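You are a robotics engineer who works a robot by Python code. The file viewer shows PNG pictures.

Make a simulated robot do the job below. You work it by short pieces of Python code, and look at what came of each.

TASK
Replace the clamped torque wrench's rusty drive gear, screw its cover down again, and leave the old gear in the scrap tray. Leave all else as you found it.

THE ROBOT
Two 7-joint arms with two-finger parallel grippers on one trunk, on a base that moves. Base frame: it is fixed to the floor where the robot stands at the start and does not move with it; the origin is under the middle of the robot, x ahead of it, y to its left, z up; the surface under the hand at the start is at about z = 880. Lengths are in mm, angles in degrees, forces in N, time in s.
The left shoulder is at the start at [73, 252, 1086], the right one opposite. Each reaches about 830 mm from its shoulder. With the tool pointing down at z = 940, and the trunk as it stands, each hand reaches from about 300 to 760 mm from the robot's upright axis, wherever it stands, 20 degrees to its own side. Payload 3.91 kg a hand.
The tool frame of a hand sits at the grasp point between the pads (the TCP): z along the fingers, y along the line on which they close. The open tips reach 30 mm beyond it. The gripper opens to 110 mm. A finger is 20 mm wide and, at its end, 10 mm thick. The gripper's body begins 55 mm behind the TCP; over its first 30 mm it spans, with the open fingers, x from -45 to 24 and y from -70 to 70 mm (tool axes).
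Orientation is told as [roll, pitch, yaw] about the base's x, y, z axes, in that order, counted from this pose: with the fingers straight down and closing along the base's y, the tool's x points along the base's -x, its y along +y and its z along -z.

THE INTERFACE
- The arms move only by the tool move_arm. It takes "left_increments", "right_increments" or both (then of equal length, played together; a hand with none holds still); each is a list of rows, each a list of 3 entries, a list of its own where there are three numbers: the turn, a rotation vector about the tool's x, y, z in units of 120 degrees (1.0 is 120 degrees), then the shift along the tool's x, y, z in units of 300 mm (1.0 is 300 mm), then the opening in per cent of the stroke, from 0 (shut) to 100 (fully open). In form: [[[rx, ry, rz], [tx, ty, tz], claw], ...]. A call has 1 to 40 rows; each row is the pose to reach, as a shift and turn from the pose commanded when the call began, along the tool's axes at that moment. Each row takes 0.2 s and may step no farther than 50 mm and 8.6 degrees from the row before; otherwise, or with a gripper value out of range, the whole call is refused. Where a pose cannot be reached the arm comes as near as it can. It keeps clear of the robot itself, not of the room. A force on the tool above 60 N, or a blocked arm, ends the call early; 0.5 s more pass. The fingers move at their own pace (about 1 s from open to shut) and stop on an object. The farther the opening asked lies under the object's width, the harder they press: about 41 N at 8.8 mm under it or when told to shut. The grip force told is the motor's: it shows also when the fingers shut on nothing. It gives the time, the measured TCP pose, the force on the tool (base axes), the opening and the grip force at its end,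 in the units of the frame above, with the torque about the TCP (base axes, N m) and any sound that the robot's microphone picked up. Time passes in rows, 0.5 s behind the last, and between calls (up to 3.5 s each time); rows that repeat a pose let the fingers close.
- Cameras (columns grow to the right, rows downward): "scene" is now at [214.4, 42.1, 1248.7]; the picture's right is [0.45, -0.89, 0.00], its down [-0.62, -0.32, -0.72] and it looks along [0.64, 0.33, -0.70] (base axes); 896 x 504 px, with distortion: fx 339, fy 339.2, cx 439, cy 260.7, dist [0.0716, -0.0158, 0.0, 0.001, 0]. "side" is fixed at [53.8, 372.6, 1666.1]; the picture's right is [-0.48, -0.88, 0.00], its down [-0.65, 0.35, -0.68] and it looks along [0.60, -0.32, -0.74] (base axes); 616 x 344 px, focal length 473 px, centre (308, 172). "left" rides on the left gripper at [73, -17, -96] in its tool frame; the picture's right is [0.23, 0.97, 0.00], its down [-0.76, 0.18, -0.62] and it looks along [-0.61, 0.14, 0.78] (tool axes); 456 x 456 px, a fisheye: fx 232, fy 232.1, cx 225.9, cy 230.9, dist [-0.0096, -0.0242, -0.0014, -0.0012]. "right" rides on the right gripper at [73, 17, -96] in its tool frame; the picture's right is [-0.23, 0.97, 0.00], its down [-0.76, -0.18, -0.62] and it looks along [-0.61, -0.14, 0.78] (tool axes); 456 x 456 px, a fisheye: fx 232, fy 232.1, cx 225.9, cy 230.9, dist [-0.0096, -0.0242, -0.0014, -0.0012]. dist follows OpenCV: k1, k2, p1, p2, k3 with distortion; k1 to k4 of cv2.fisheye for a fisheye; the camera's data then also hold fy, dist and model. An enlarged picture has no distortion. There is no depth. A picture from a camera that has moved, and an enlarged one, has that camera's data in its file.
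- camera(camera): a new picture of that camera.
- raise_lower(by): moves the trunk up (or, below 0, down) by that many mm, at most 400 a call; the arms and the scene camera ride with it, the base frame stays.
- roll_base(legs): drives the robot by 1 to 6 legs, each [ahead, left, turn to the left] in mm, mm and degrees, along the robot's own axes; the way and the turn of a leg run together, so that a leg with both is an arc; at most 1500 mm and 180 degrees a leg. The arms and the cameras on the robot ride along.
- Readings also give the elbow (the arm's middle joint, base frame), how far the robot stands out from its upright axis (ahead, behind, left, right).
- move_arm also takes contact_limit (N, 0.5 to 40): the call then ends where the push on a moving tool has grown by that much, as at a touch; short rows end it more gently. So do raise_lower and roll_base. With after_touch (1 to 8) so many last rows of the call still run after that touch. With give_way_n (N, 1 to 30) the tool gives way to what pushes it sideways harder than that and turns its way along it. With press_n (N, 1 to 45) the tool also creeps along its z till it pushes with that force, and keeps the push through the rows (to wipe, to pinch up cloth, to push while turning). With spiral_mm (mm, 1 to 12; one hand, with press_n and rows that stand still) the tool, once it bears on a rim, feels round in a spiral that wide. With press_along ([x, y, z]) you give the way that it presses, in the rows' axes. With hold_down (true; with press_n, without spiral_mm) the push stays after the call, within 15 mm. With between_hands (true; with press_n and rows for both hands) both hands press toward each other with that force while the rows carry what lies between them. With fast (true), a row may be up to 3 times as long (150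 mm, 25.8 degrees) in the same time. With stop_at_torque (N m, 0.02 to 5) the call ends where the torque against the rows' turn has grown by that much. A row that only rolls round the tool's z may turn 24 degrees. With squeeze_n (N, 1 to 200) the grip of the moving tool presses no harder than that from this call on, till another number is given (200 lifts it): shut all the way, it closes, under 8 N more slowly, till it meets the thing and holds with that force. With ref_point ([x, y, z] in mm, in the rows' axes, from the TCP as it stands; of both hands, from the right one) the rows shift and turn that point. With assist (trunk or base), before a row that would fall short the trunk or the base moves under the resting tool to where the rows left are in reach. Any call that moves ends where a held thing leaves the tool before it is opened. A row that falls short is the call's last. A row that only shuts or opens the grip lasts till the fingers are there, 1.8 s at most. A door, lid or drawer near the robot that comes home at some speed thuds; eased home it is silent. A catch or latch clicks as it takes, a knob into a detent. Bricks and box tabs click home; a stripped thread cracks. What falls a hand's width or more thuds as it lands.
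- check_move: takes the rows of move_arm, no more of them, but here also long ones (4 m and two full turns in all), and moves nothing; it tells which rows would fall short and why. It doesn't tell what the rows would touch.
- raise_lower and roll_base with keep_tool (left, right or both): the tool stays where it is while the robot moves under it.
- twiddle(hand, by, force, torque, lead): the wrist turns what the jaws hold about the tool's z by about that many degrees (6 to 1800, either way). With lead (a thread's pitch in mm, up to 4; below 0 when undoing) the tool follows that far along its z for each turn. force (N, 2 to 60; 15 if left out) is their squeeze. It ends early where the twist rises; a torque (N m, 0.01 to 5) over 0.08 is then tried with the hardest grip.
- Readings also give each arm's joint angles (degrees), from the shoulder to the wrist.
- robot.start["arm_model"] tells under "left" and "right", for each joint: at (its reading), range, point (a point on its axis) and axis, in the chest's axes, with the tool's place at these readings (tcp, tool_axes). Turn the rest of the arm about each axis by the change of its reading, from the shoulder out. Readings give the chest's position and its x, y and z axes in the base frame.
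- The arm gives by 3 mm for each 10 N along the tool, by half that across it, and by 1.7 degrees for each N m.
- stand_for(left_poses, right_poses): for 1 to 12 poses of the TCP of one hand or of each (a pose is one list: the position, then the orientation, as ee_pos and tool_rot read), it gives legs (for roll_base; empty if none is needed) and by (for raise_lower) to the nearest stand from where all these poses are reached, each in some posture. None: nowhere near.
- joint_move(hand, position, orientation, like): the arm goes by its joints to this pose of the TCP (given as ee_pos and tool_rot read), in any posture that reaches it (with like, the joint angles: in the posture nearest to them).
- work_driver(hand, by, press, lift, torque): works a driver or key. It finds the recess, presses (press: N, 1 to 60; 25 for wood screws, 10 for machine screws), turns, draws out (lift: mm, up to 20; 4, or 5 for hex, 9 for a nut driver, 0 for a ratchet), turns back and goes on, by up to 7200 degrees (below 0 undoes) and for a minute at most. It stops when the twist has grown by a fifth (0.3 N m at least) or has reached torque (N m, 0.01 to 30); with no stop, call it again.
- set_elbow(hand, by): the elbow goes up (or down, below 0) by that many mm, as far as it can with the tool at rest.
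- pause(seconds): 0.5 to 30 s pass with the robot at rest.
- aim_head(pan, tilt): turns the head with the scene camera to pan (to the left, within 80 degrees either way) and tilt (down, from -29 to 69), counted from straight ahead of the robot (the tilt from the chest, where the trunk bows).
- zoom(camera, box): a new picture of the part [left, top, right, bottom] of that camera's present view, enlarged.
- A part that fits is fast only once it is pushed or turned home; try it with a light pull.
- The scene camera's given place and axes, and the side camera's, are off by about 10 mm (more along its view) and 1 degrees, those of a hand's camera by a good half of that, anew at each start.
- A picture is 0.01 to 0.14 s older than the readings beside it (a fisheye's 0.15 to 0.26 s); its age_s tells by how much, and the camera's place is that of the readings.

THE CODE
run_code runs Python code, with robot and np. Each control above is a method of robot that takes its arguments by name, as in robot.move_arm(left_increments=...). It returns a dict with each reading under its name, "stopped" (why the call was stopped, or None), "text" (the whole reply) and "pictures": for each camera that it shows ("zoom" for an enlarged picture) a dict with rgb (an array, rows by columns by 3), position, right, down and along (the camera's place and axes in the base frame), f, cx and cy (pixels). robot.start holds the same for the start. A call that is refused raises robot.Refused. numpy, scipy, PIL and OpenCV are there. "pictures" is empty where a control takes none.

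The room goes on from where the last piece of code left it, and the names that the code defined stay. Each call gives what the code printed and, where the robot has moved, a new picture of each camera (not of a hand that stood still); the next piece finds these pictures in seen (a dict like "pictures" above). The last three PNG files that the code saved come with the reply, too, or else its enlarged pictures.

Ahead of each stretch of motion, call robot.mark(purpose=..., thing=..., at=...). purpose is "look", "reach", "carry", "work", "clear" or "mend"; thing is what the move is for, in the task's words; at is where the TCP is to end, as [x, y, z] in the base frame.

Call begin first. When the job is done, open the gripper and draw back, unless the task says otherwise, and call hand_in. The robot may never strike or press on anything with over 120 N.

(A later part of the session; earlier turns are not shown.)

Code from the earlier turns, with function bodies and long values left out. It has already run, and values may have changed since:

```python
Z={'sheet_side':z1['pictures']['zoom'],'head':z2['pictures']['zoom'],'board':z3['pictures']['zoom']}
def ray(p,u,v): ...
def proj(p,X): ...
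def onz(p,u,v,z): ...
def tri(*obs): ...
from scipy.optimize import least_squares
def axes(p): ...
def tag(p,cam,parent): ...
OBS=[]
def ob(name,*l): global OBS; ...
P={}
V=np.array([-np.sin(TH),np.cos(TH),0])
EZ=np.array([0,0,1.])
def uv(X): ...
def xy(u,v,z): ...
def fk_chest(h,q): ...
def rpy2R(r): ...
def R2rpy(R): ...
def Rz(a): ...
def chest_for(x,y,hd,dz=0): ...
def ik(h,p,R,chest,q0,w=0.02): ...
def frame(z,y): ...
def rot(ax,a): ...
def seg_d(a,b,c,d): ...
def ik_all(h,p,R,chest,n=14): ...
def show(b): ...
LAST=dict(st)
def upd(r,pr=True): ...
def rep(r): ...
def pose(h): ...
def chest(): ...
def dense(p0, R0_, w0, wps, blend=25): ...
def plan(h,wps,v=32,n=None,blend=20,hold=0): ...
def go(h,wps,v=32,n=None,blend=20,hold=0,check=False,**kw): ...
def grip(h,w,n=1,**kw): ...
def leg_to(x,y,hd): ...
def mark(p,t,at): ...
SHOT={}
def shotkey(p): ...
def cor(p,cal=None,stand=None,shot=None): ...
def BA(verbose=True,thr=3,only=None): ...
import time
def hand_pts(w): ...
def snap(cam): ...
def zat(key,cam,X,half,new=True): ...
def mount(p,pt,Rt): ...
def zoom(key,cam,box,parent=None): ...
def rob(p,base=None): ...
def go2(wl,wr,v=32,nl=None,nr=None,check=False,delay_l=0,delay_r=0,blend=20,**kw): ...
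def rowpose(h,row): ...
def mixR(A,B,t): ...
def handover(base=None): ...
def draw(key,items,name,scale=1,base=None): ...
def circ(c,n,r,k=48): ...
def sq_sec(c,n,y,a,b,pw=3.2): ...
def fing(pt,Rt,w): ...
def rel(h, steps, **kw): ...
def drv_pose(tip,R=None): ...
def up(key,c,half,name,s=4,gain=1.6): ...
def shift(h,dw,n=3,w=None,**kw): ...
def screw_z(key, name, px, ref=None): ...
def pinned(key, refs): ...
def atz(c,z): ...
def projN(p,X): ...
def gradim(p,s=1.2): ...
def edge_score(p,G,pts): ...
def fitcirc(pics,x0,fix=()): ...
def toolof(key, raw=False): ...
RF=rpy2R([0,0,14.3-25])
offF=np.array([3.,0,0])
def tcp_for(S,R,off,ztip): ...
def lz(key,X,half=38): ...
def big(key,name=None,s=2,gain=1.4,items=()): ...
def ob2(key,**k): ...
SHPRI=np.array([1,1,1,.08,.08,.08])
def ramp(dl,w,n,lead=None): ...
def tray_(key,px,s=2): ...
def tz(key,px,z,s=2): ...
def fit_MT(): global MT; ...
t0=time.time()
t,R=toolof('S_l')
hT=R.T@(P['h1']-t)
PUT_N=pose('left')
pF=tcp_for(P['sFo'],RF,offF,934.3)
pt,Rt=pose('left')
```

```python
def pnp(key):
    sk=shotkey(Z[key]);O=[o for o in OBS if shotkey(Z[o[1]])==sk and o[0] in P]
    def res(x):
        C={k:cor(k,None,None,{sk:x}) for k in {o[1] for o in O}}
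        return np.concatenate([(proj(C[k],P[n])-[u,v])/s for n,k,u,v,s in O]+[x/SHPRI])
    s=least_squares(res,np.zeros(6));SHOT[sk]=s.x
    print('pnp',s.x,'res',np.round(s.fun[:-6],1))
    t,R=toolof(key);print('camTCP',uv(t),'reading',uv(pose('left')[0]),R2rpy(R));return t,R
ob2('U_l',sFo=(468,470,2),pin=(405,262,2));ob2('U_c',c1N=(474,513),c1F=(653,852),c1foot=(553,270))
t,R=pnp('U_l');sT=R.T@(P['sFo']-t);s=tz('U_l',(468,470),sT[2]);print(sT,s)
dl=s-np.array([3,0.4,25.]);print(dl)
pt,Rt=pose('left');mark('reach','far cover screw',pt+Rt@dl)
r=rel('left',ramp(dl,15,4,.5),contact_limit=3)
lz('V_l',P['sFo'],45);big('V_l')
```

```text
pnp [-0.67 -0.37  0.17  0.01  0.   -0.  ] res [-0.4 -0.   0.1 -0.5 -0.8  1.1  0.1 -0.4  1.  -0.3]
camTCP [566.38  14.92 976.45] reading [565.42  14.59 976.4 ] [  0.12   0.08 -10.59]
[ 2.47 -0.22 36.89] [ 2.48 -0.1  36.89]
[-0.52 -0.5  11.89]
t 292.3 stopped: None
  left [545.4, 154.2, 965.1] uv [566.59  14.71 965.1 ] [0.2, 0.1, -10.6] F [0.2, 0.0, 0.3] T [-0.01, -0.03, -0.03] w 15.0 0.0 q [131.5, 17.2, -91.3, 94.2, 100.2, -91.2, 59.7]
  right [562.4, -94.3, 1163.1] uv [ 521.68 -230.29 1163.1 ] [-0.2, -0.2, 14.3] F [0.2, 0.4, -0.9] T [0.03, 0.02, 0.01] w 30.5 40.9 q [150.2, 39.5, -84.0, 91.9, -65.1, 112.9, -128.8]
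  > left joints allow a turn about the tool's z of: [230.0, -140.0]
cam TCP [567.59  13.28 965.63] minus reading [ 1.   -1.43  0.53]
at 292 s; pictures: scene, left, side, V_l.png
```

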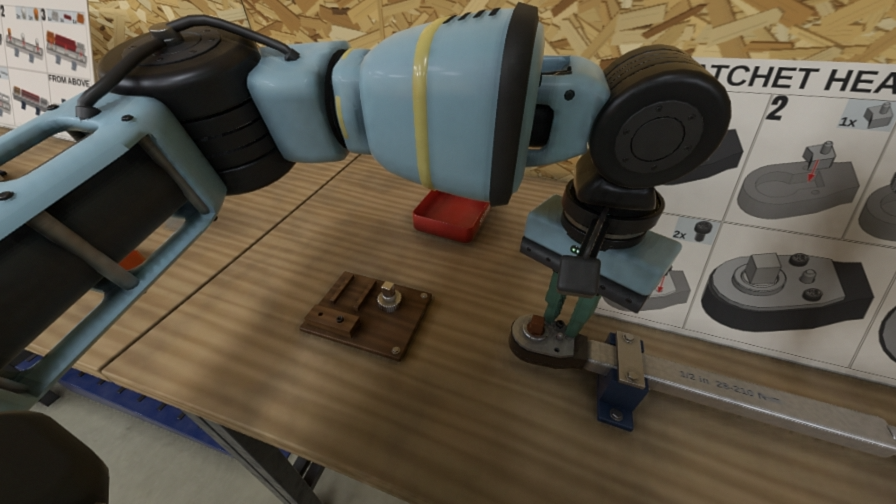

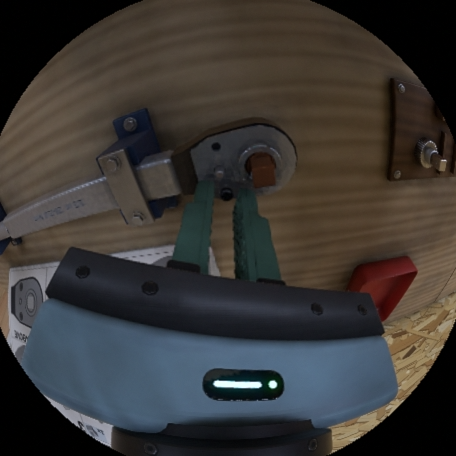

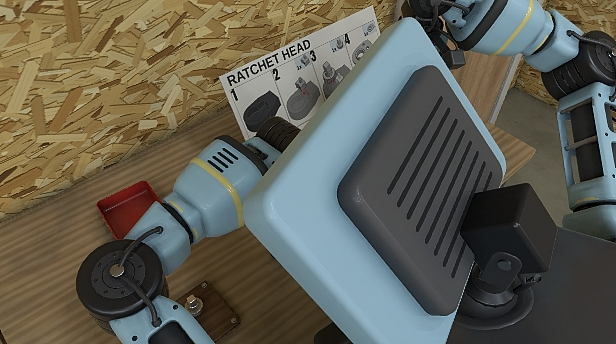

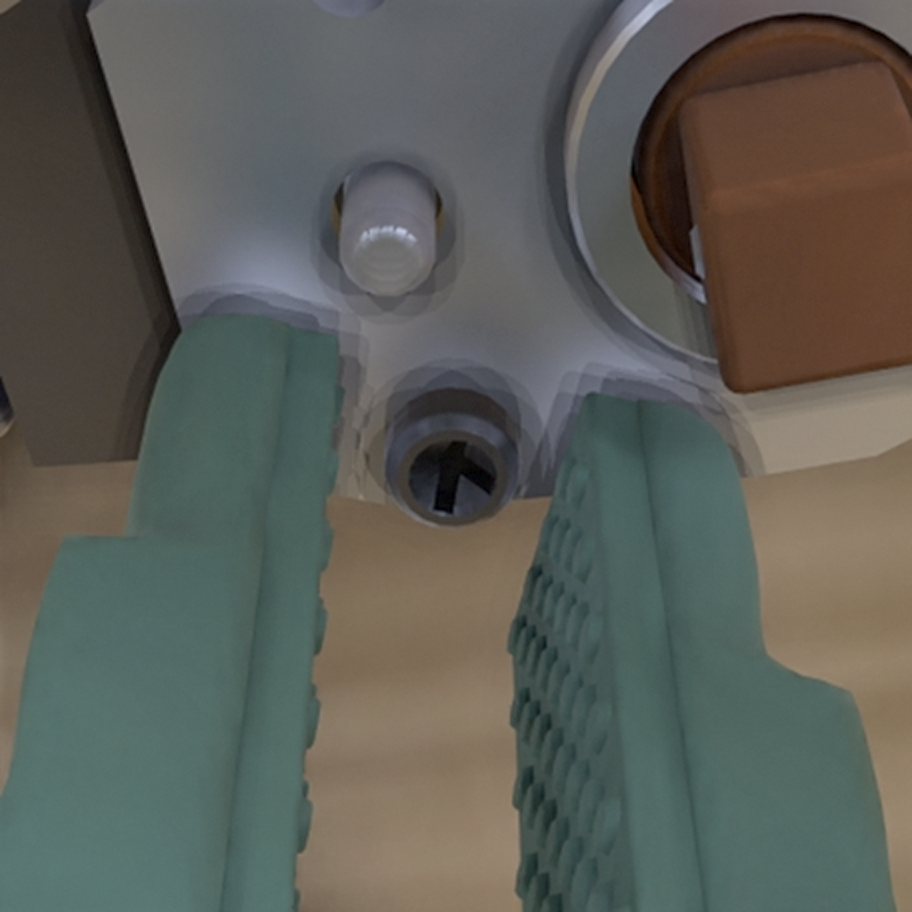

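```python
s=tz('V_l',(452,478),25.5);print(s);dy=s[1]-.45;dy=dy if abs(dy)>.3 else 0
mark('reach','far cover screw',pose('left')[0])
rel('left',[([0,dy,0],0),([0,dy,0],0)],squeeze_n=25)
PICK_F=pose('left')
mark('carry','far cover screw',PICK_F[0]+[0,0,14])
r=shift('left',[0,0,14],n=3,contact_limit=8)
pt,Rt=pose('left');lz('W_l',pt+Rt@[3,0,32],38);big('W_l')
```

```text
[ 4.3   0.51 25.5 ]
t 293.3 stopped: None
  left [545.0, 153.2, 964.8] uv [565.95  13.84 964.8 ] [0.0, -0.1, -10.6] F [-1.3, 1.9, 0.4] T [0.09, 0.03, 0.0] w 8.0 31.4 q [131.4, 17.4, -91.3, 94.4, 100.1, -91.1, 59.6]
  right [562.1, -94.0, 1163.3] uv [ 521.47 -229.93 1163.3 ] [-0.2, -0.2, 14.3] F [0.5, 0.0, -1.3] T [-0.02, -0.01, 0.0] w 30.5 41.5 q [150.2, 39.5, -84.0, 91.9, -65.1, 112.9, -128.8]
  > left joints allow a turn about the tool's z of: [230.0, -140.0]
t 294.4 stopped: stopped in row 3 (left hand): the force on the tool changed by as much as was asked; the commanded pose now lies on the row's line, as far along as the tool got
  left [545.3, 153.2, 964.9] uv [566.24  13.76 964.9 ] [-0.1, 0.0, -10.6] F [-0.4, 0.4, -0.4] T [-0.02, 0.01, 0.0] w 8.0 30.1 q [131.3, 17.4, -91.1, 94.3, 100.1, -91.3, 59.6]
  right [562.5, -94.3, 1163.1] uv [ 521.78 -230.32 1163.1 ] [-0.2, -0.2, 14.3] F [-0.9, 0.1, -0.3] T [-0.04, 0.02, -0.02] w 30.5 41.6 q [150.2, 39.5, -84.0, 91.9, -65.1, 112.9, -128.8]
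  > left joints allow a turn about the tool's z of: [230.0, -110.0]
  > stopped in row 3 (left hand): the force on the tool changed by as much as was asked; the commanded pose now lies on the row's line, as far along as the tool got
cam TCP [568.18  13.9  965.32] minus reading [1.93 0.13 0.42]
at 294 s; pictures: scene, left, side, W_l.png
```

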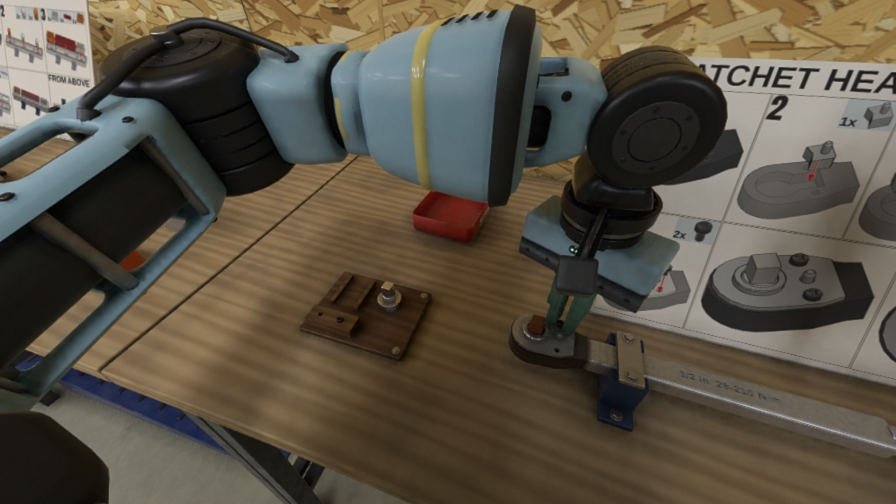

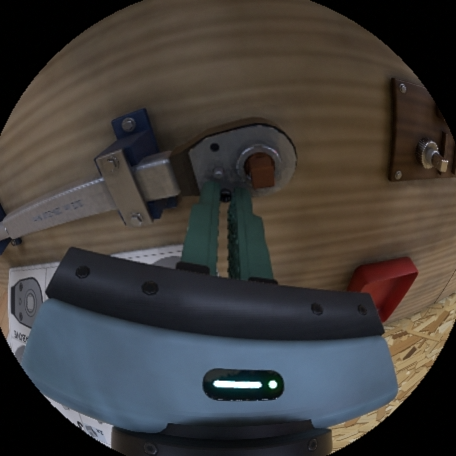

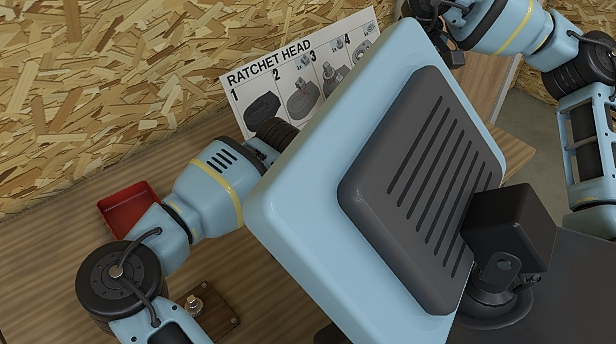

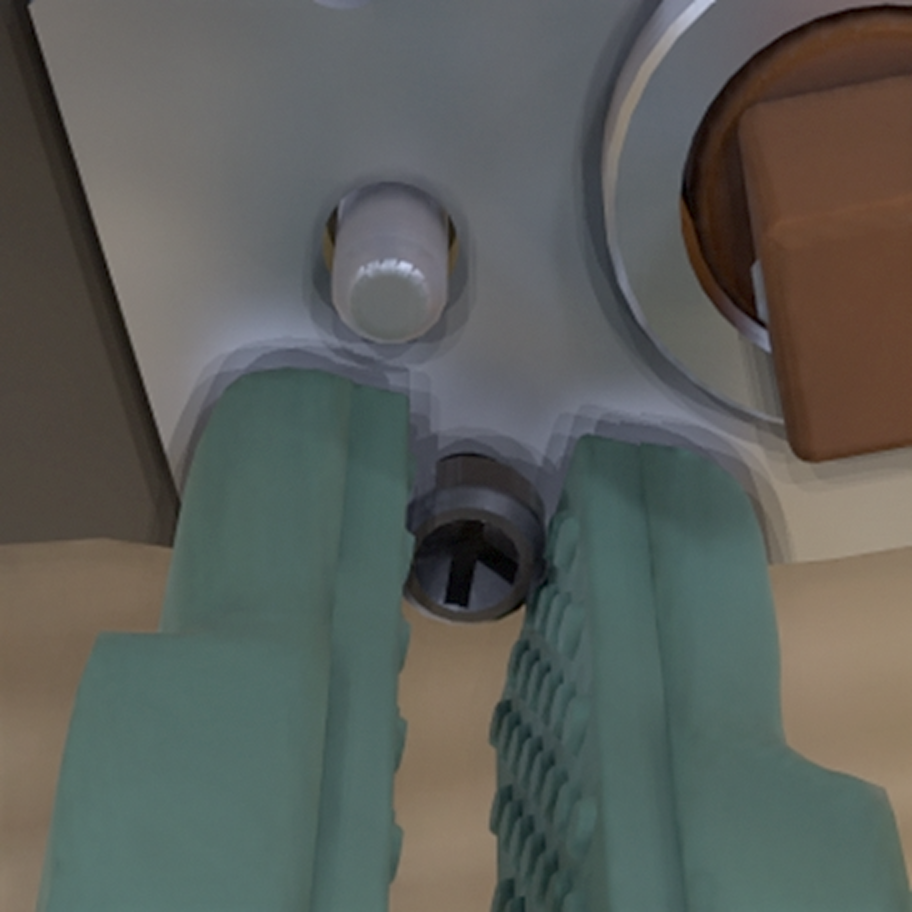

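```python
sT=tz('W_l',(470,570),25.3);print(sT)
def turn_about(h,c,angs,dzs,w,**kw):
    steps=[]
    for a,dz in zip(angs,dzs):
        Rr=Rz(a);c_=np.array([c[0],c[1],0.]);steps.append((c_-Rr@c_+[0,0,dz],w,[0,0,a]))
    return rel(h,steps,**kw)
mark('mend','far cover screw',pose('left')[0])
r=turn_about('left',sT,[-3,-8,-14,-20,-26,-32,-37,-40,-40,-40],[-.4,-.8,-1,-1,-1,-1,-1,-1,-1,-1],0,stop_at_torque=0.2)
pt,Rt=pose('left');lz('X_l',pt+Rt@[3,0,32],38);big('X_l')
```

```text
[ 3.03  0.14 25.3 ]
t 296.5 stopped: None
  left [545.4, 155.1, 967.1] uv [566.81  15.58 967.1 ] [0.2, -0.1, 29.3] F [-2.4, 2.6, 0.2] T [0.03, 0.05, 0.01] w 8.0 30.7 q [133.1, 17.5, -93.0, 94.3, 101.7, -90.1, 99.0]
  right [562.1, -94.1, 1163.4] uv [ 521.44 -230.02 1163.4 ] [-0.3, -0.2, 14.3] F [0.4, -0.1, -1.1] T [0.01, 0.04, -0.04] w 30.5 40.7 q [150.3, 39.5, -83.9, 91.9, -65.1, 113.0, -128.8]
  > left joints allow a turn about the tool's z of: [270.0, -70.0]
cam TCP [568.64  15.97 966.47] minus reading [ 1.82  0.38 -0.63]
at 297 s; pictures: scene, left, side, X_l.png
```

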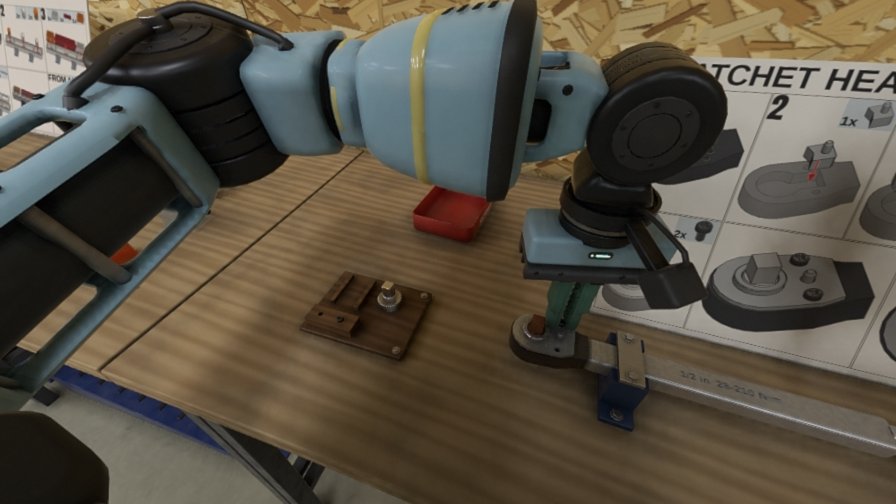

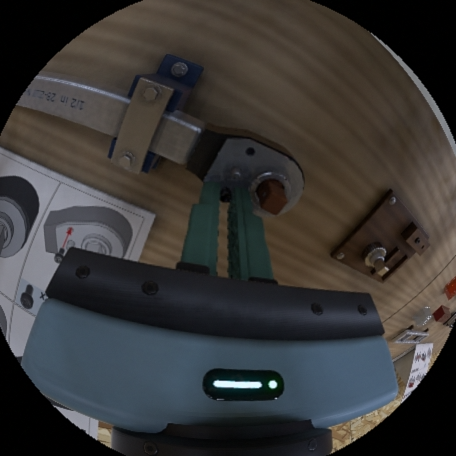

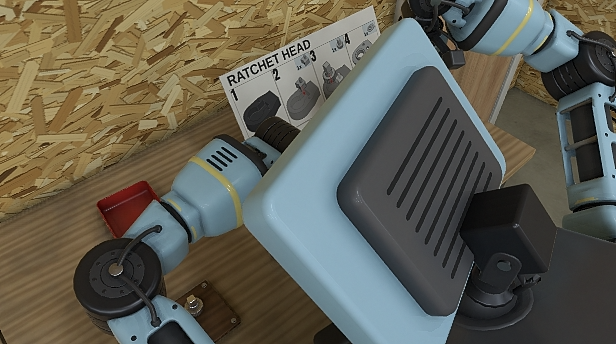

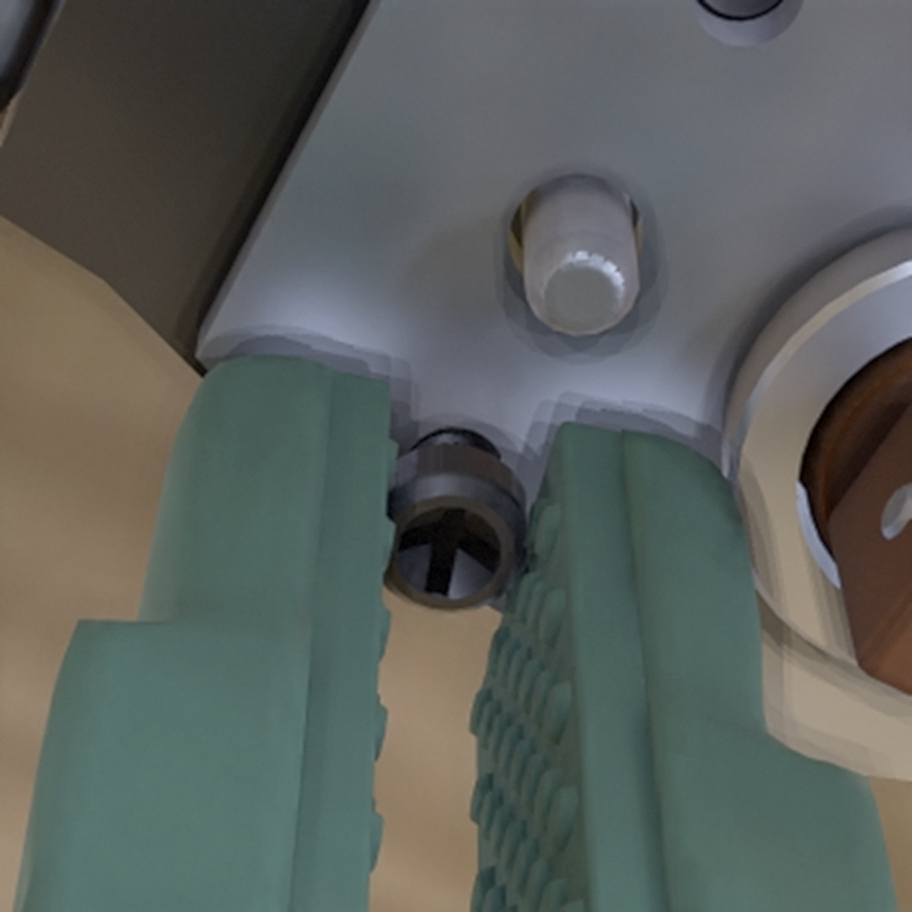

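```python
pt,Rt=pose('left');mark('carry','far cover screw',pt+[0,0,13])
r=shift('left',[0.3,-0.3,13],n=3,contact_limit=8)
pt,Rt=pose('left');lz('Y_l',pt+Rt@[3,0,32],38);big('Y_l')
```

```text
t 297.5 stopped: None
  left [547.4, 156.5, 980.4] uv [569.09  16.44 980.4 ] [0.0, 0.0, 29.0] F [0.7, 0.2, -0.8] T [-0.01, -0.01, 0.02] w 8.0 30.8 q [134.0, 17.3, -91.9, 93.3, 102.5, -91.3, 98.3]
  right [562.3, -94.4, 1163.2] uv [ 521.56 -230.36 1163.2 ] [-0.2, -0.2, 14.3] F [-0.1, -0.4, -1.5] T [-0.03, -0.02, -0.03] w 30.5 40.6 q [150.3, 39.5, -83.9, 91.9, -65.1, 113.0, -128.8]
  > left joints allow a turn about the tool's z of: [270.0, -100.0]
cam TCP [570.83  15.58 980.44] minus reading [ 1.74 -0.86  0.04]
at 298 s; pictures: scene, left, side, Y_l.png
```

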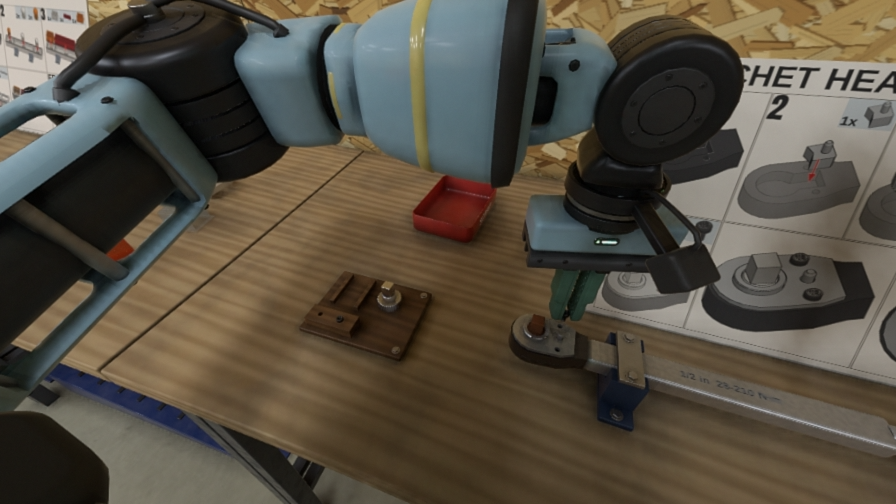

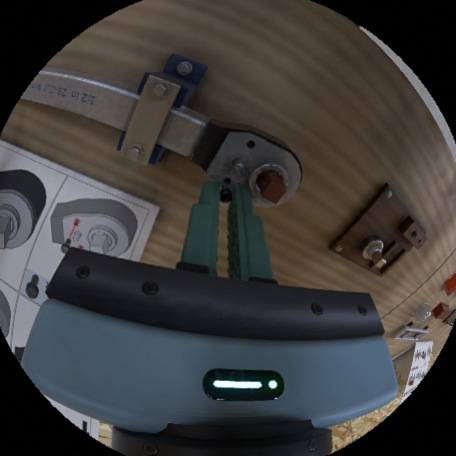

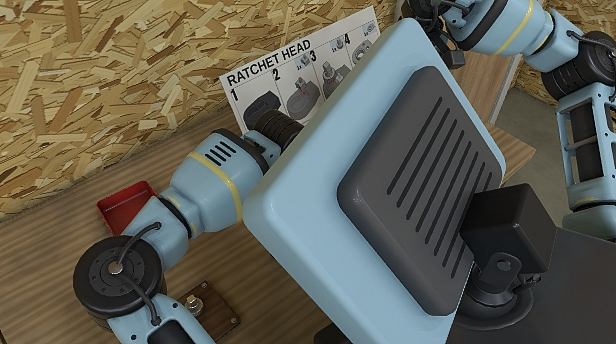

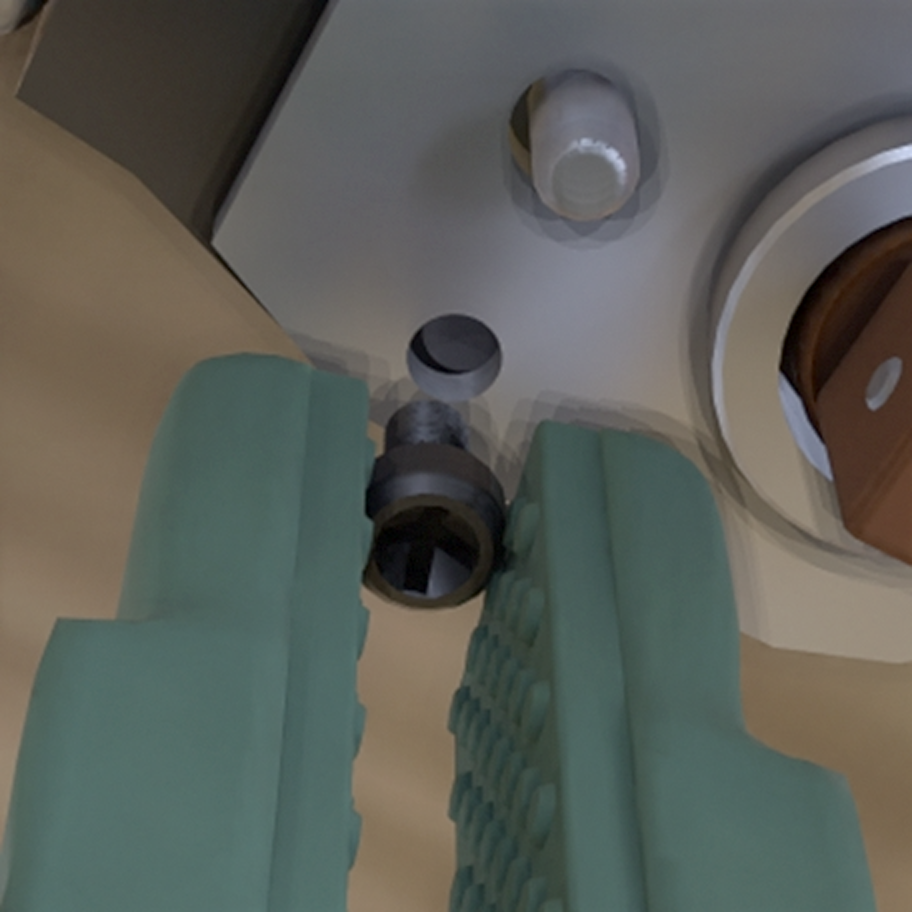

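```python
top=tz('Y_l',(428,553),25.3);end=tz('Y_l',(426,436),38.8);print(top,end)
SCR=end.copy();pt,Rt=pose('left');RH=rpy2R([0,0,29])
BIAS_B=xy(-2,0.3,-1)   # reading minus camera world, seen at the board
pH=P['h2']+[0,0,5]-RH@SCR+BIAS_B
mark('carry','far cover screw',pH-[0,0,13])
go('left',[(pt+[0,0,26],Rt),(xy(535,160,1003),RH),(pH+[0,0,28],RH),(pH,RH)],v=34,blend=16)
lz('Z_l',P['h2'],38);big('Z_l',items=[P['h2'],P['kNL'],P['kFL']])
zoom('Z_w','left',[95,90,315,310]);big('Z_w',items=[P[n] for n in('h1','h2','b1','b2','gtop','kNR','kFR','kNL')])
```

```text
[ 3.18  0.08 25.3 ] [ 3.02 -0.04 38.8 ]
t 300.3 stopped: None
  left [421.2, 415.2, 942.9] uv [510.7 298.3 942.9] [0.0, 0.0, 29.0] F [-0.1, -0.5, 0.0] T [0.0, 0.01, 0.01] w 8.0 31.0 q [131.2, 69.0, -92.6, 128.0, 97.3, -93.3, 81.4]
  right [562.3, -94.4, 1163.2] uv [ 521.56 -230.36 1163.2 ] [-0.1, -0.3, 14.3] F [0.5, -0.5, -1.0] T [0.0, 0.01, 0.02] w 30.5 40.7 q [150.0, 39.6, -84.1, 92.1, -65.2, 112.7, -128.8]
  > left joints allow a turn about the tool's z of: [250.0, -90.0]
cam TCP [512.5  297.91 942.49] minus reading [ 1.8  -0.39 -0.41]
at 300 s; pictures: scene, left, side, Z_l.png, Z_w.png
```

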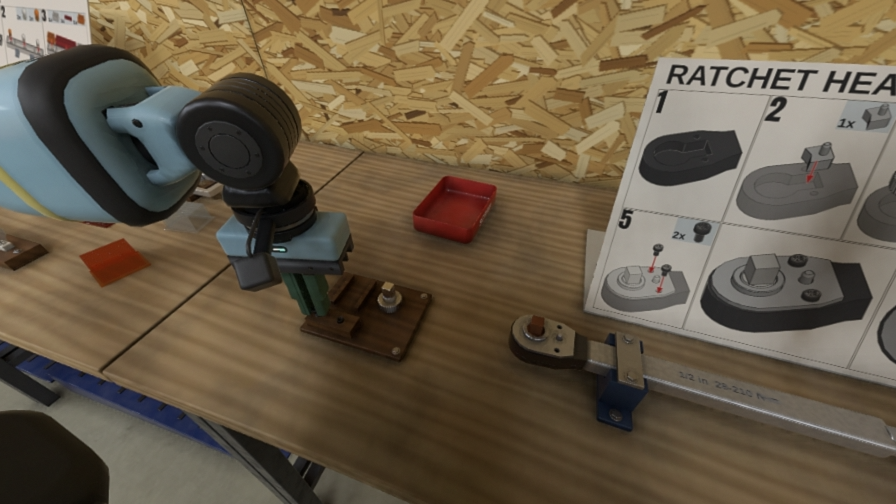

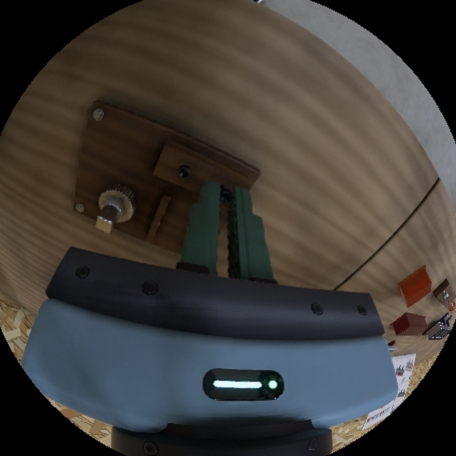

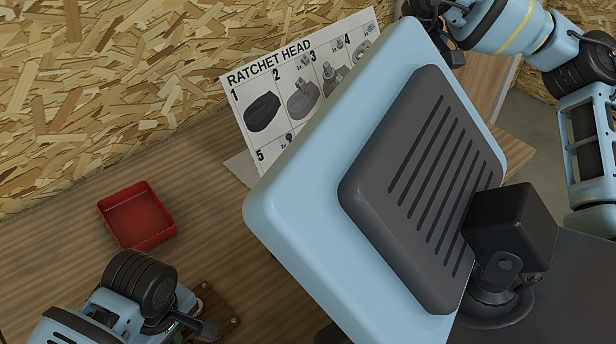

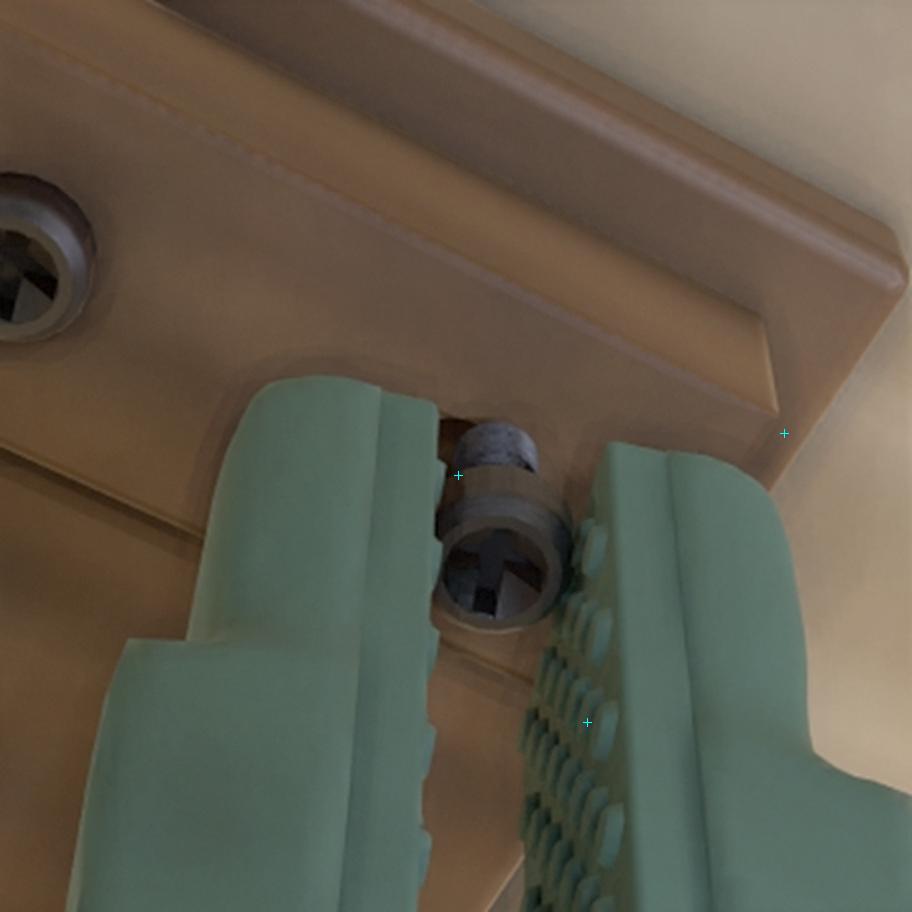

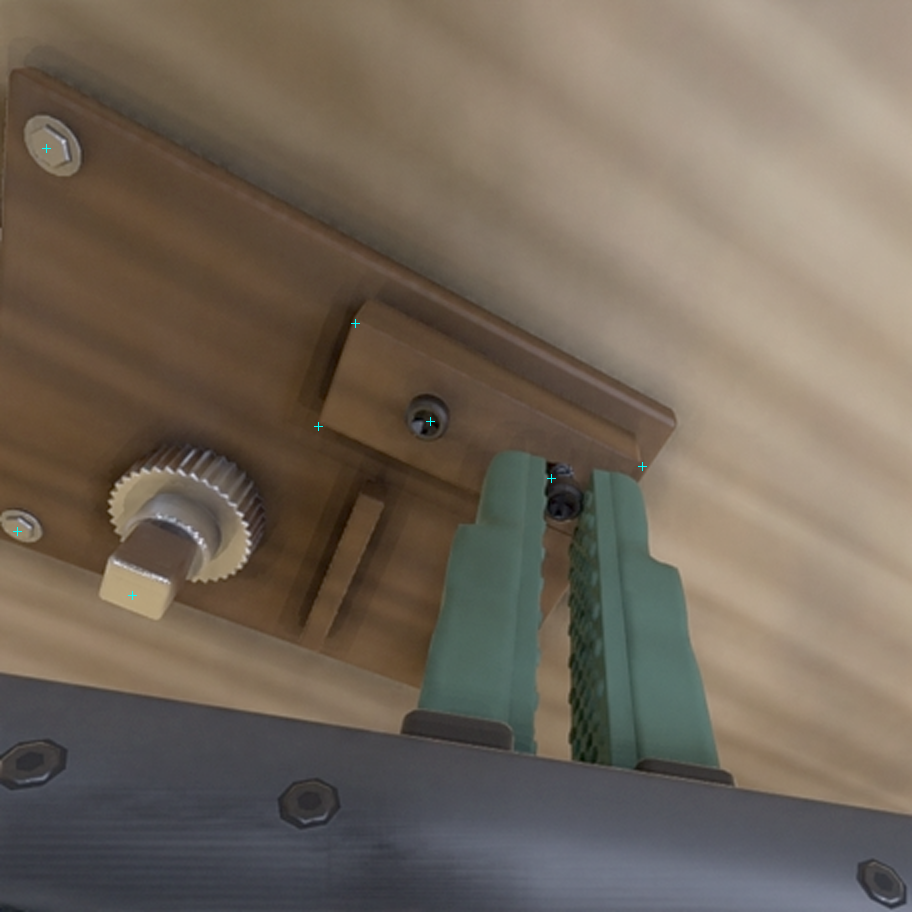

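```python
ob2('Z_l',kNL=(778,413,1.5));ob2('Z_w',b1=(49,146,1),b2=(19,526,1),gtop=(134,589,1.5),kFR=(322,421,1.5))
t,R=pnp('Z_l');hT=R.T@(P['h2']-t);end=tz('Z_l',(495,458),38.8);print(hT,end,proj(cor('Z_l'),P['h2'])*2)
dl=hT-end;dz=hT[2]-31.5
pt,Rt=pose('left');mark('carry','far cover screw',pt+Rt@[dl[0],dl[1],dz])
r=rel('left',[([dl[0],dl[1],z],0) for z in (0.5,2,dl[2]+1.5,dz-3,dz)],contact_limit=3)
pt,Rt=pose('left');lz('Z2_l',pt+Rt@[3,0,32],38);big('Z2_l')
```

```text
pnp [ 0.25  1.26 -0.96 -0.02 -0.    0.01] res [ 0.2  0.4  0.  -0.8  0.3  0.3  0.1  0.2 -1.1  0.1]
camTCP [512.76 298.32 944.05] reading [510.7 298.3 942.9] [ 0.01 -0.07 29.03]
[ 0.34 -1.93 42.97] [ 3.04 -0.05 38.8 ] [454.43 456.47]
t 301.6 stopped: stopped in row 4 (left hand): the force on the tool changed by as much as was asked; the commanded pose now lies on the row's line, as far along as the tool got
  left [425.1, 413.1, 940.1] uv [513.96 295.3  940.1 ] [0.0, 0.0, 29.0] F [0.4, -0.7, 0.2] T [0.0, 0.01, 0.0] w 8.0 30.7 q [130.7, 68.5, -92.7, 127.6, 96.8, -93.0, 81.5]
  right [562.3, -94.3, 1163.2] uv [ 521.59 -230.27 1163.2 ] [-0.1, -0.2, 14.4] F [0.0, 0.2, -1.0] T [0.01, 0.0, 0.0] w 30.5 40.8 q [150.0, 39.6, -84.1, 92.1, -65.2, 112.7, -128.8]
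  > left joints allow a turn about the tool's z of: [250.0, -90.0]
  > stopped in row 4 (left hand): the force on the tool changed by as much as was asked; the commanded pose now lies on the row's line, as far along as the tool got
cam TCP [515.89 295.43 941.46] minus reading [1.93 0.13 1.36]
at 302 s; pictures: scene, side, Z2_l.png
```

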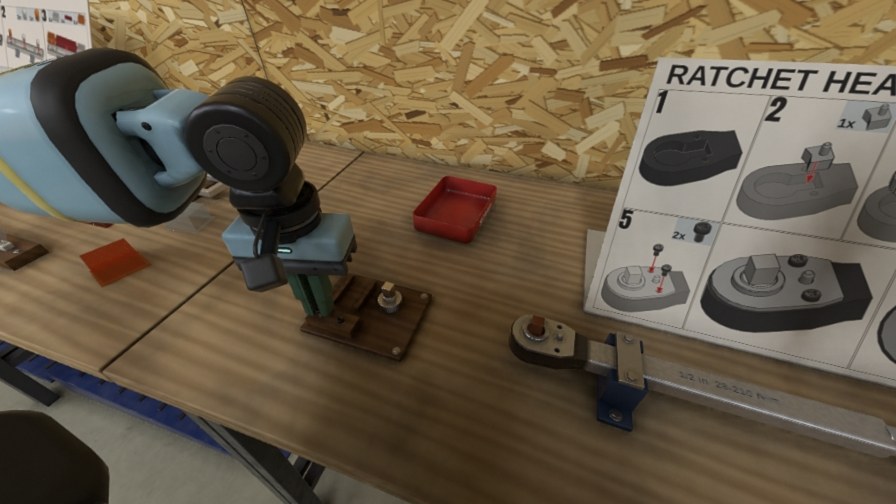

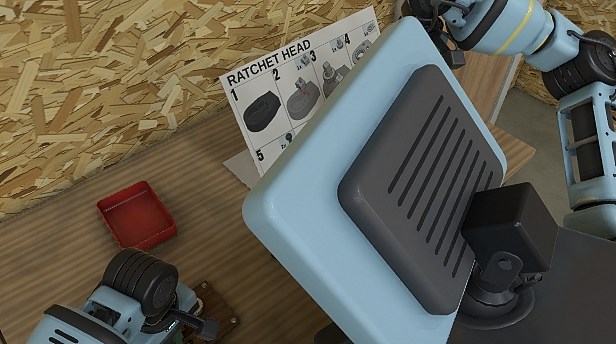

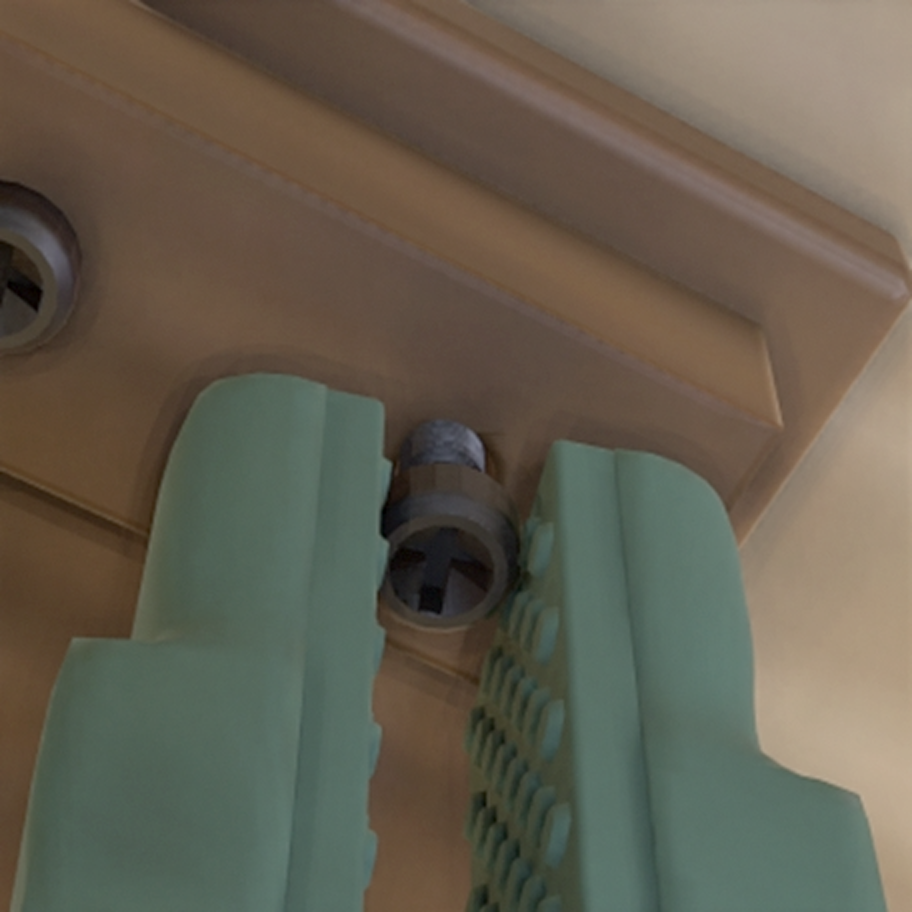

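```python
zoom('Z2_w','left',[95,90,315,310]);big('Z2_w',items=[P[n] for n in('h1','h2','b1','b2','gtop','kNR','kFR','kNL')])
ob2('Z2_l',kNL=(783,427,1.5));t,R=pnp('Z2_l')
hT=R.T@(P['h2']-t);print(hT,tz('Z2_l',(441,457),hT[2]),tz('Z2_l',(441,420),hT[2]))
big('Z2_l',items=[circ(P['h2'],EZ,2.8)],gain=1.8)
```

```text
pnp [ 0.85 -0.8  -0.26  0.01  0.02  0.  ] res [ 0.2 -0.1]
camTCP [514.76 295.83 941.15] reading [513.96 295.3  940.1 ] [ 0.03 -0.09 29.01]
[ 1.65  0.98 40.07] [ 2.34  0.09 40.07] [ 4.7  -0.47 40.07]
at 302 s; pictures: Z2_w.png, Z2_l.png
```

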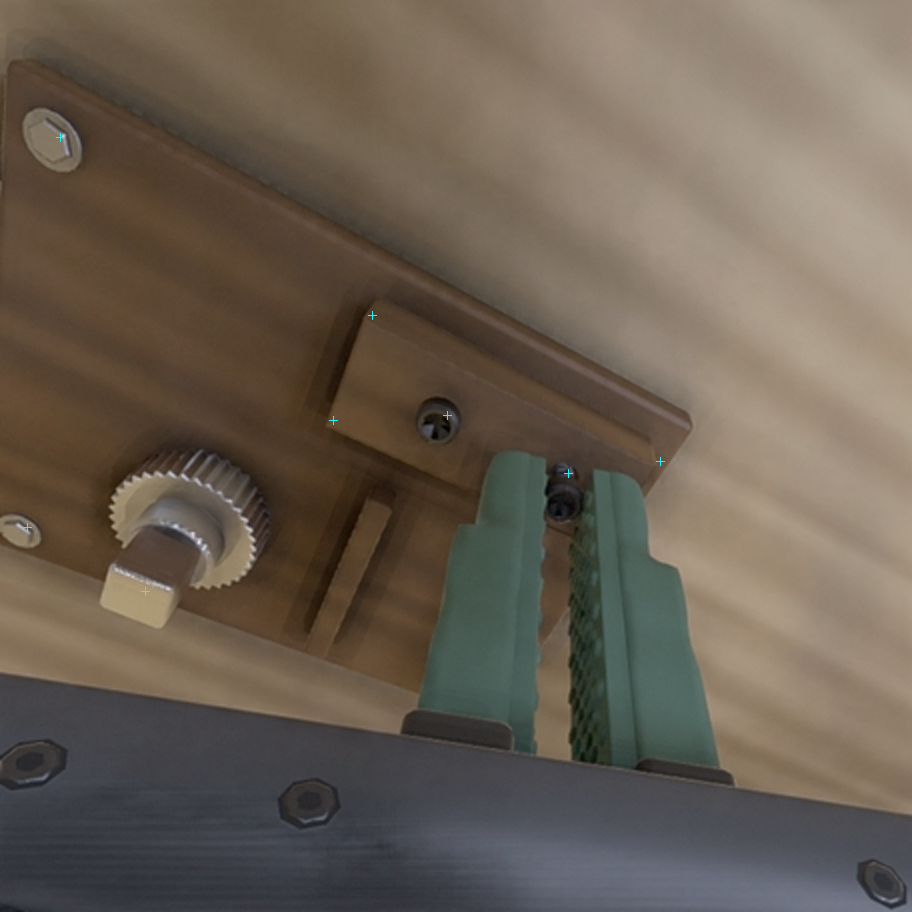

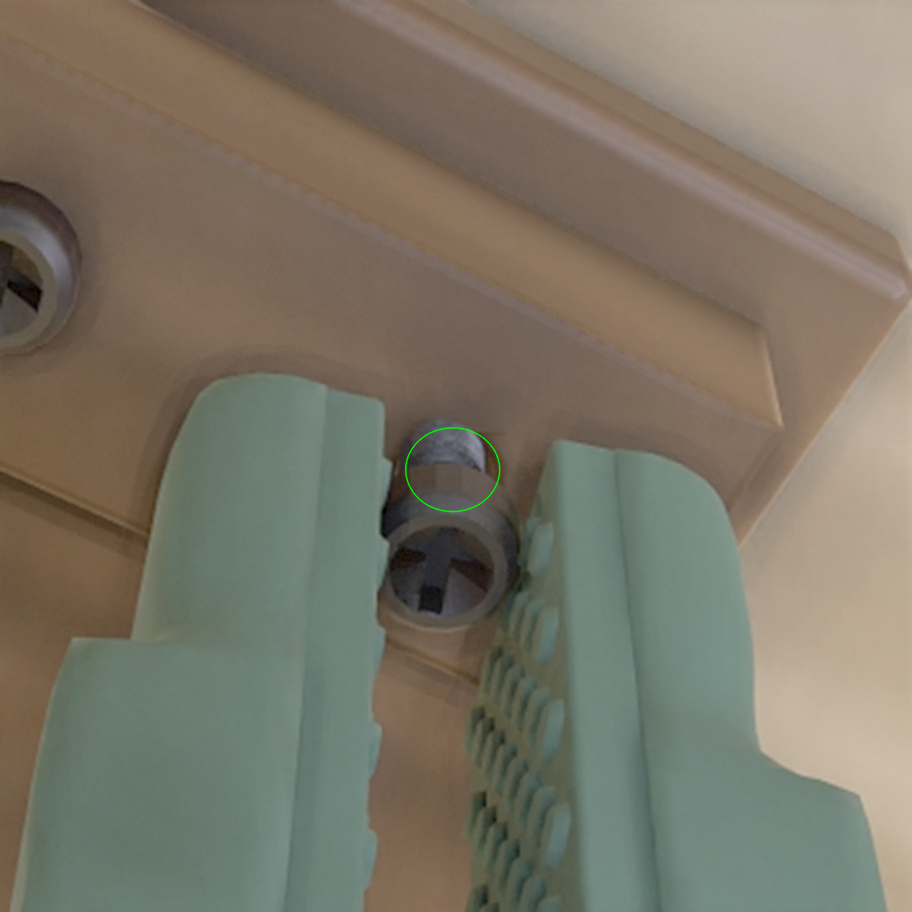

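```python
ob2('Z2_w',b1=(48,140,1),b2=(17,532,1),gtop=(137,598,1.5),kFR=(328,425,1.5))
t,R=pnp('Z2_l');hT=R.T@(P['h2']-t);end=tz('Z2_l',(441,457),hT[2]-.3);dl=hT-end;print(hT,end,dl)
dl=np.array([dl[0],dl[1]*.85]);dz=hT[2]-31.5
pt,Rt=pose('left');mark('carry','far cover screw',pt+Rt@[dl[0],dl[1],dz])
r=rel('left',[([dl[0],dl[1],z],0) for z in (-.4,.3,2,5,dz)],contact_limit=3)
pt,Rt=pose('left');lz('Z3_l',pt+Rt@[3,0,32],38);big('Z3_l',gain=1.8)
```

```text
pnp [ 1.01 -1.11  1.19  0.01  0.04  0.02] res [-0.1  0.   0.4 -0.3  0.9  0.  -0.1 -0.1 -0.6 -0.1]
camTCP [515.25 296.33 939.81] reading [513.96 295.3  940.1 ] [ 0.06 -0.09 29.01]
[ 2.25  0.6  38.73] [ 3.2  -0.1  38.43] [-0.95  0.7   0.3 ]
t 302.9 stopped: None
  left [425.7, 414.5, 932.7] uv [514.89 296.51 932.7 ] [0.1, 0.0, 29.0] F [-0.5, 1.1, -0.1] T [0.02, -0.02, 0.01] w 8.0 31.1 q [129.8, 68.5, -93.0, 127.6, 95.8, -92.3, 81.4]
  right [562.3, -94.3, 1163.2] uv [ 521.59 -230.27 1163.2 ] [-0.1, -0.2, 14.4] F [0.8, -0.6, 0.0] T [-0.01, -0.01, 0.0] w 30.5 41.1 q [150.0, 39.6, -84.1, 92.1, -65.2, 112.7, -128.8]
  > left joints allow a turn about the tool's z of: [250.0, -90.0]
cam TCP [516.85 295.4  933.76] minus reading [ 1.96 -1.11  1.06]
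at 303 s; pictures: scene, left, side, Z3_l.png
```

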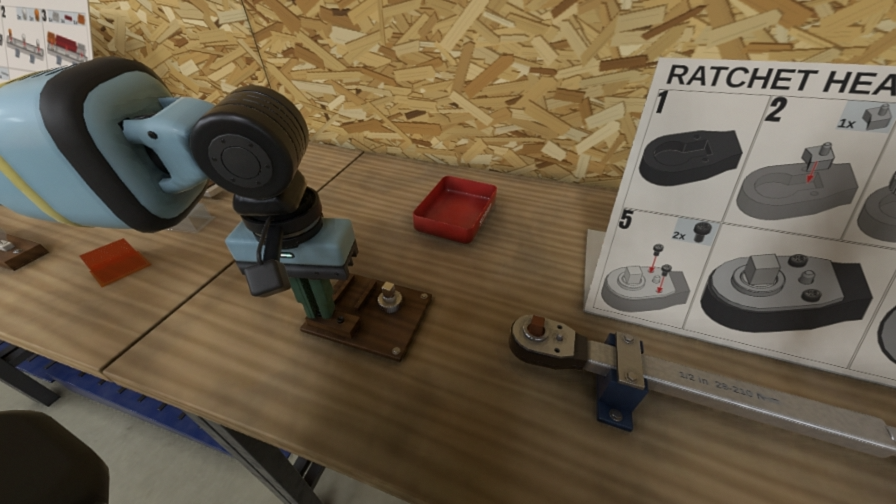

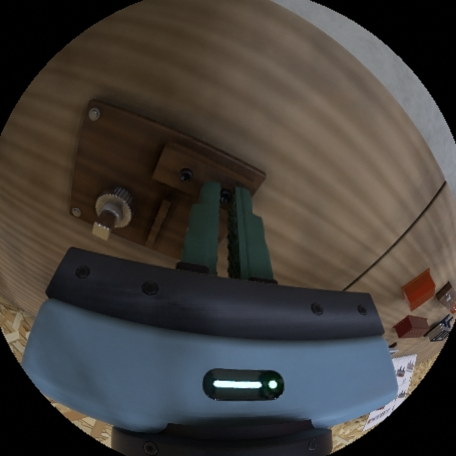

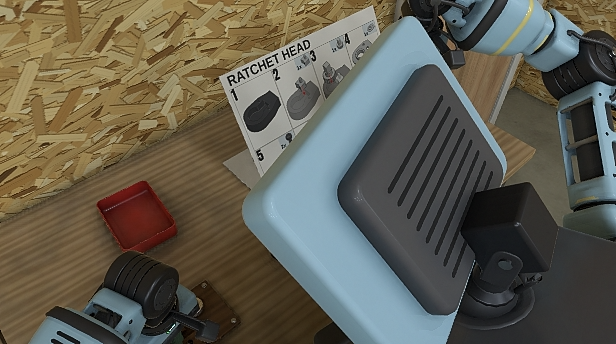

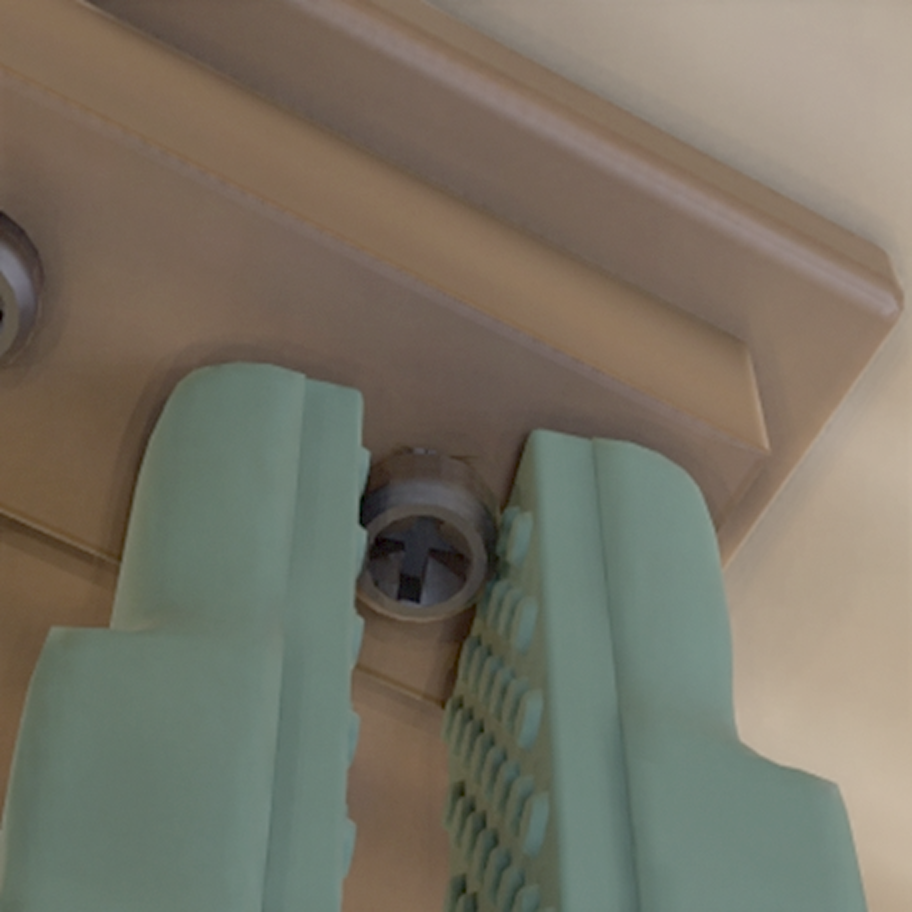

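```python
PUT_F=pose('left')
mark('clear','far cover screw',PUT_F[0]+[0,0,40])
grip('left',15)
RC=rpy2R([0,0,69.3]);BOSS=xy(548.3,39.8,937.2)
pC=atz(BOSS,962.8)+xy(-1,0,-.5)
pt,Rt=pose('left');mark('reach','cover',pC)
go('left',[(pt+[0,0,42],Rt,15),(xy(535,170,1005),mixR(Rt,RC,.55),28),(pC+[0,0,42],RC,37),(pC+[0,0,12],RC,37)],v=34,blend=16)
lz('a_l',BOSS-V*8,55);big('a_l',items=[P['pin'],P['sq'],circ(BOSS,EZ,13.5)])
zat('a_c','left',(P['c1N']+P['c1F']+P['c1foot'])/3,55,False);big('a_c',items=[P['c1N'],P['c1F'],P['c1foot']])
zat('a_s','scene',P['h1']+V*14,42);big('a_s',s=1)
```

```text
t 303.5 stopped: None
  left [425.8, 414.5, 932.7] uv [514.99 296.48 932.7 ] [0.1, 0.0, 29.0] F [-0.9, -0.1, -0.8] T [0.02, -0.02, 0.01] w 14.9 0.0 q [129.8, 68.5, -93.0, 127.6, 95.8, -92.3, 81.4]
  right [562.3, -94.3, 1163.2] uv [ 521.59 -230.27 1163.2 ] [-0.1, -0.2, 14.4] F [0.4, 0.3, -0.6] T [-0.01, 0.01, -0.02] w 30.5 40.7 q [150.0, 39.6, -84.1, 92.1, -65.2, 112.7, -128.8]
  > left joints allow a turn about the tool's z of: [250.0, -90.0]
t 306.3 stopped: None
  left [521.3, 173.7, 975.8] uv [548.05  39.56 975.8 ] [-0.4, -0.1, 69.5] F [0.2, -0.6, -0.1] T [0.04, 0.01, -0.01] w 36.9 0.0 q [135.0, 22.1, -93.0, 101.8, 102.9, -89.5, 142.2]
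  right [562.2, -94.2, 1163.3] uv [ 521.51 -230.14 1163.3 ] [-0.1, -0.2, 14.4] F [-0.1, 0.5, 0.0] T [0.0, 0.02, 0.01] w 30.4 40.7 q [150.3, 39.5, -83.9, 91.9, -65.1, 112.9, -128.8]
  > left joints allow a turn about the tool's z of: [310.0, -30.0]
cam TCP [550.23  38.68 975.33] minus reading [ 2.18 -0.88 -0.47]
at 306 s; pictures: scene, left, side, a_l.png, a_c.png, a_s.png
```

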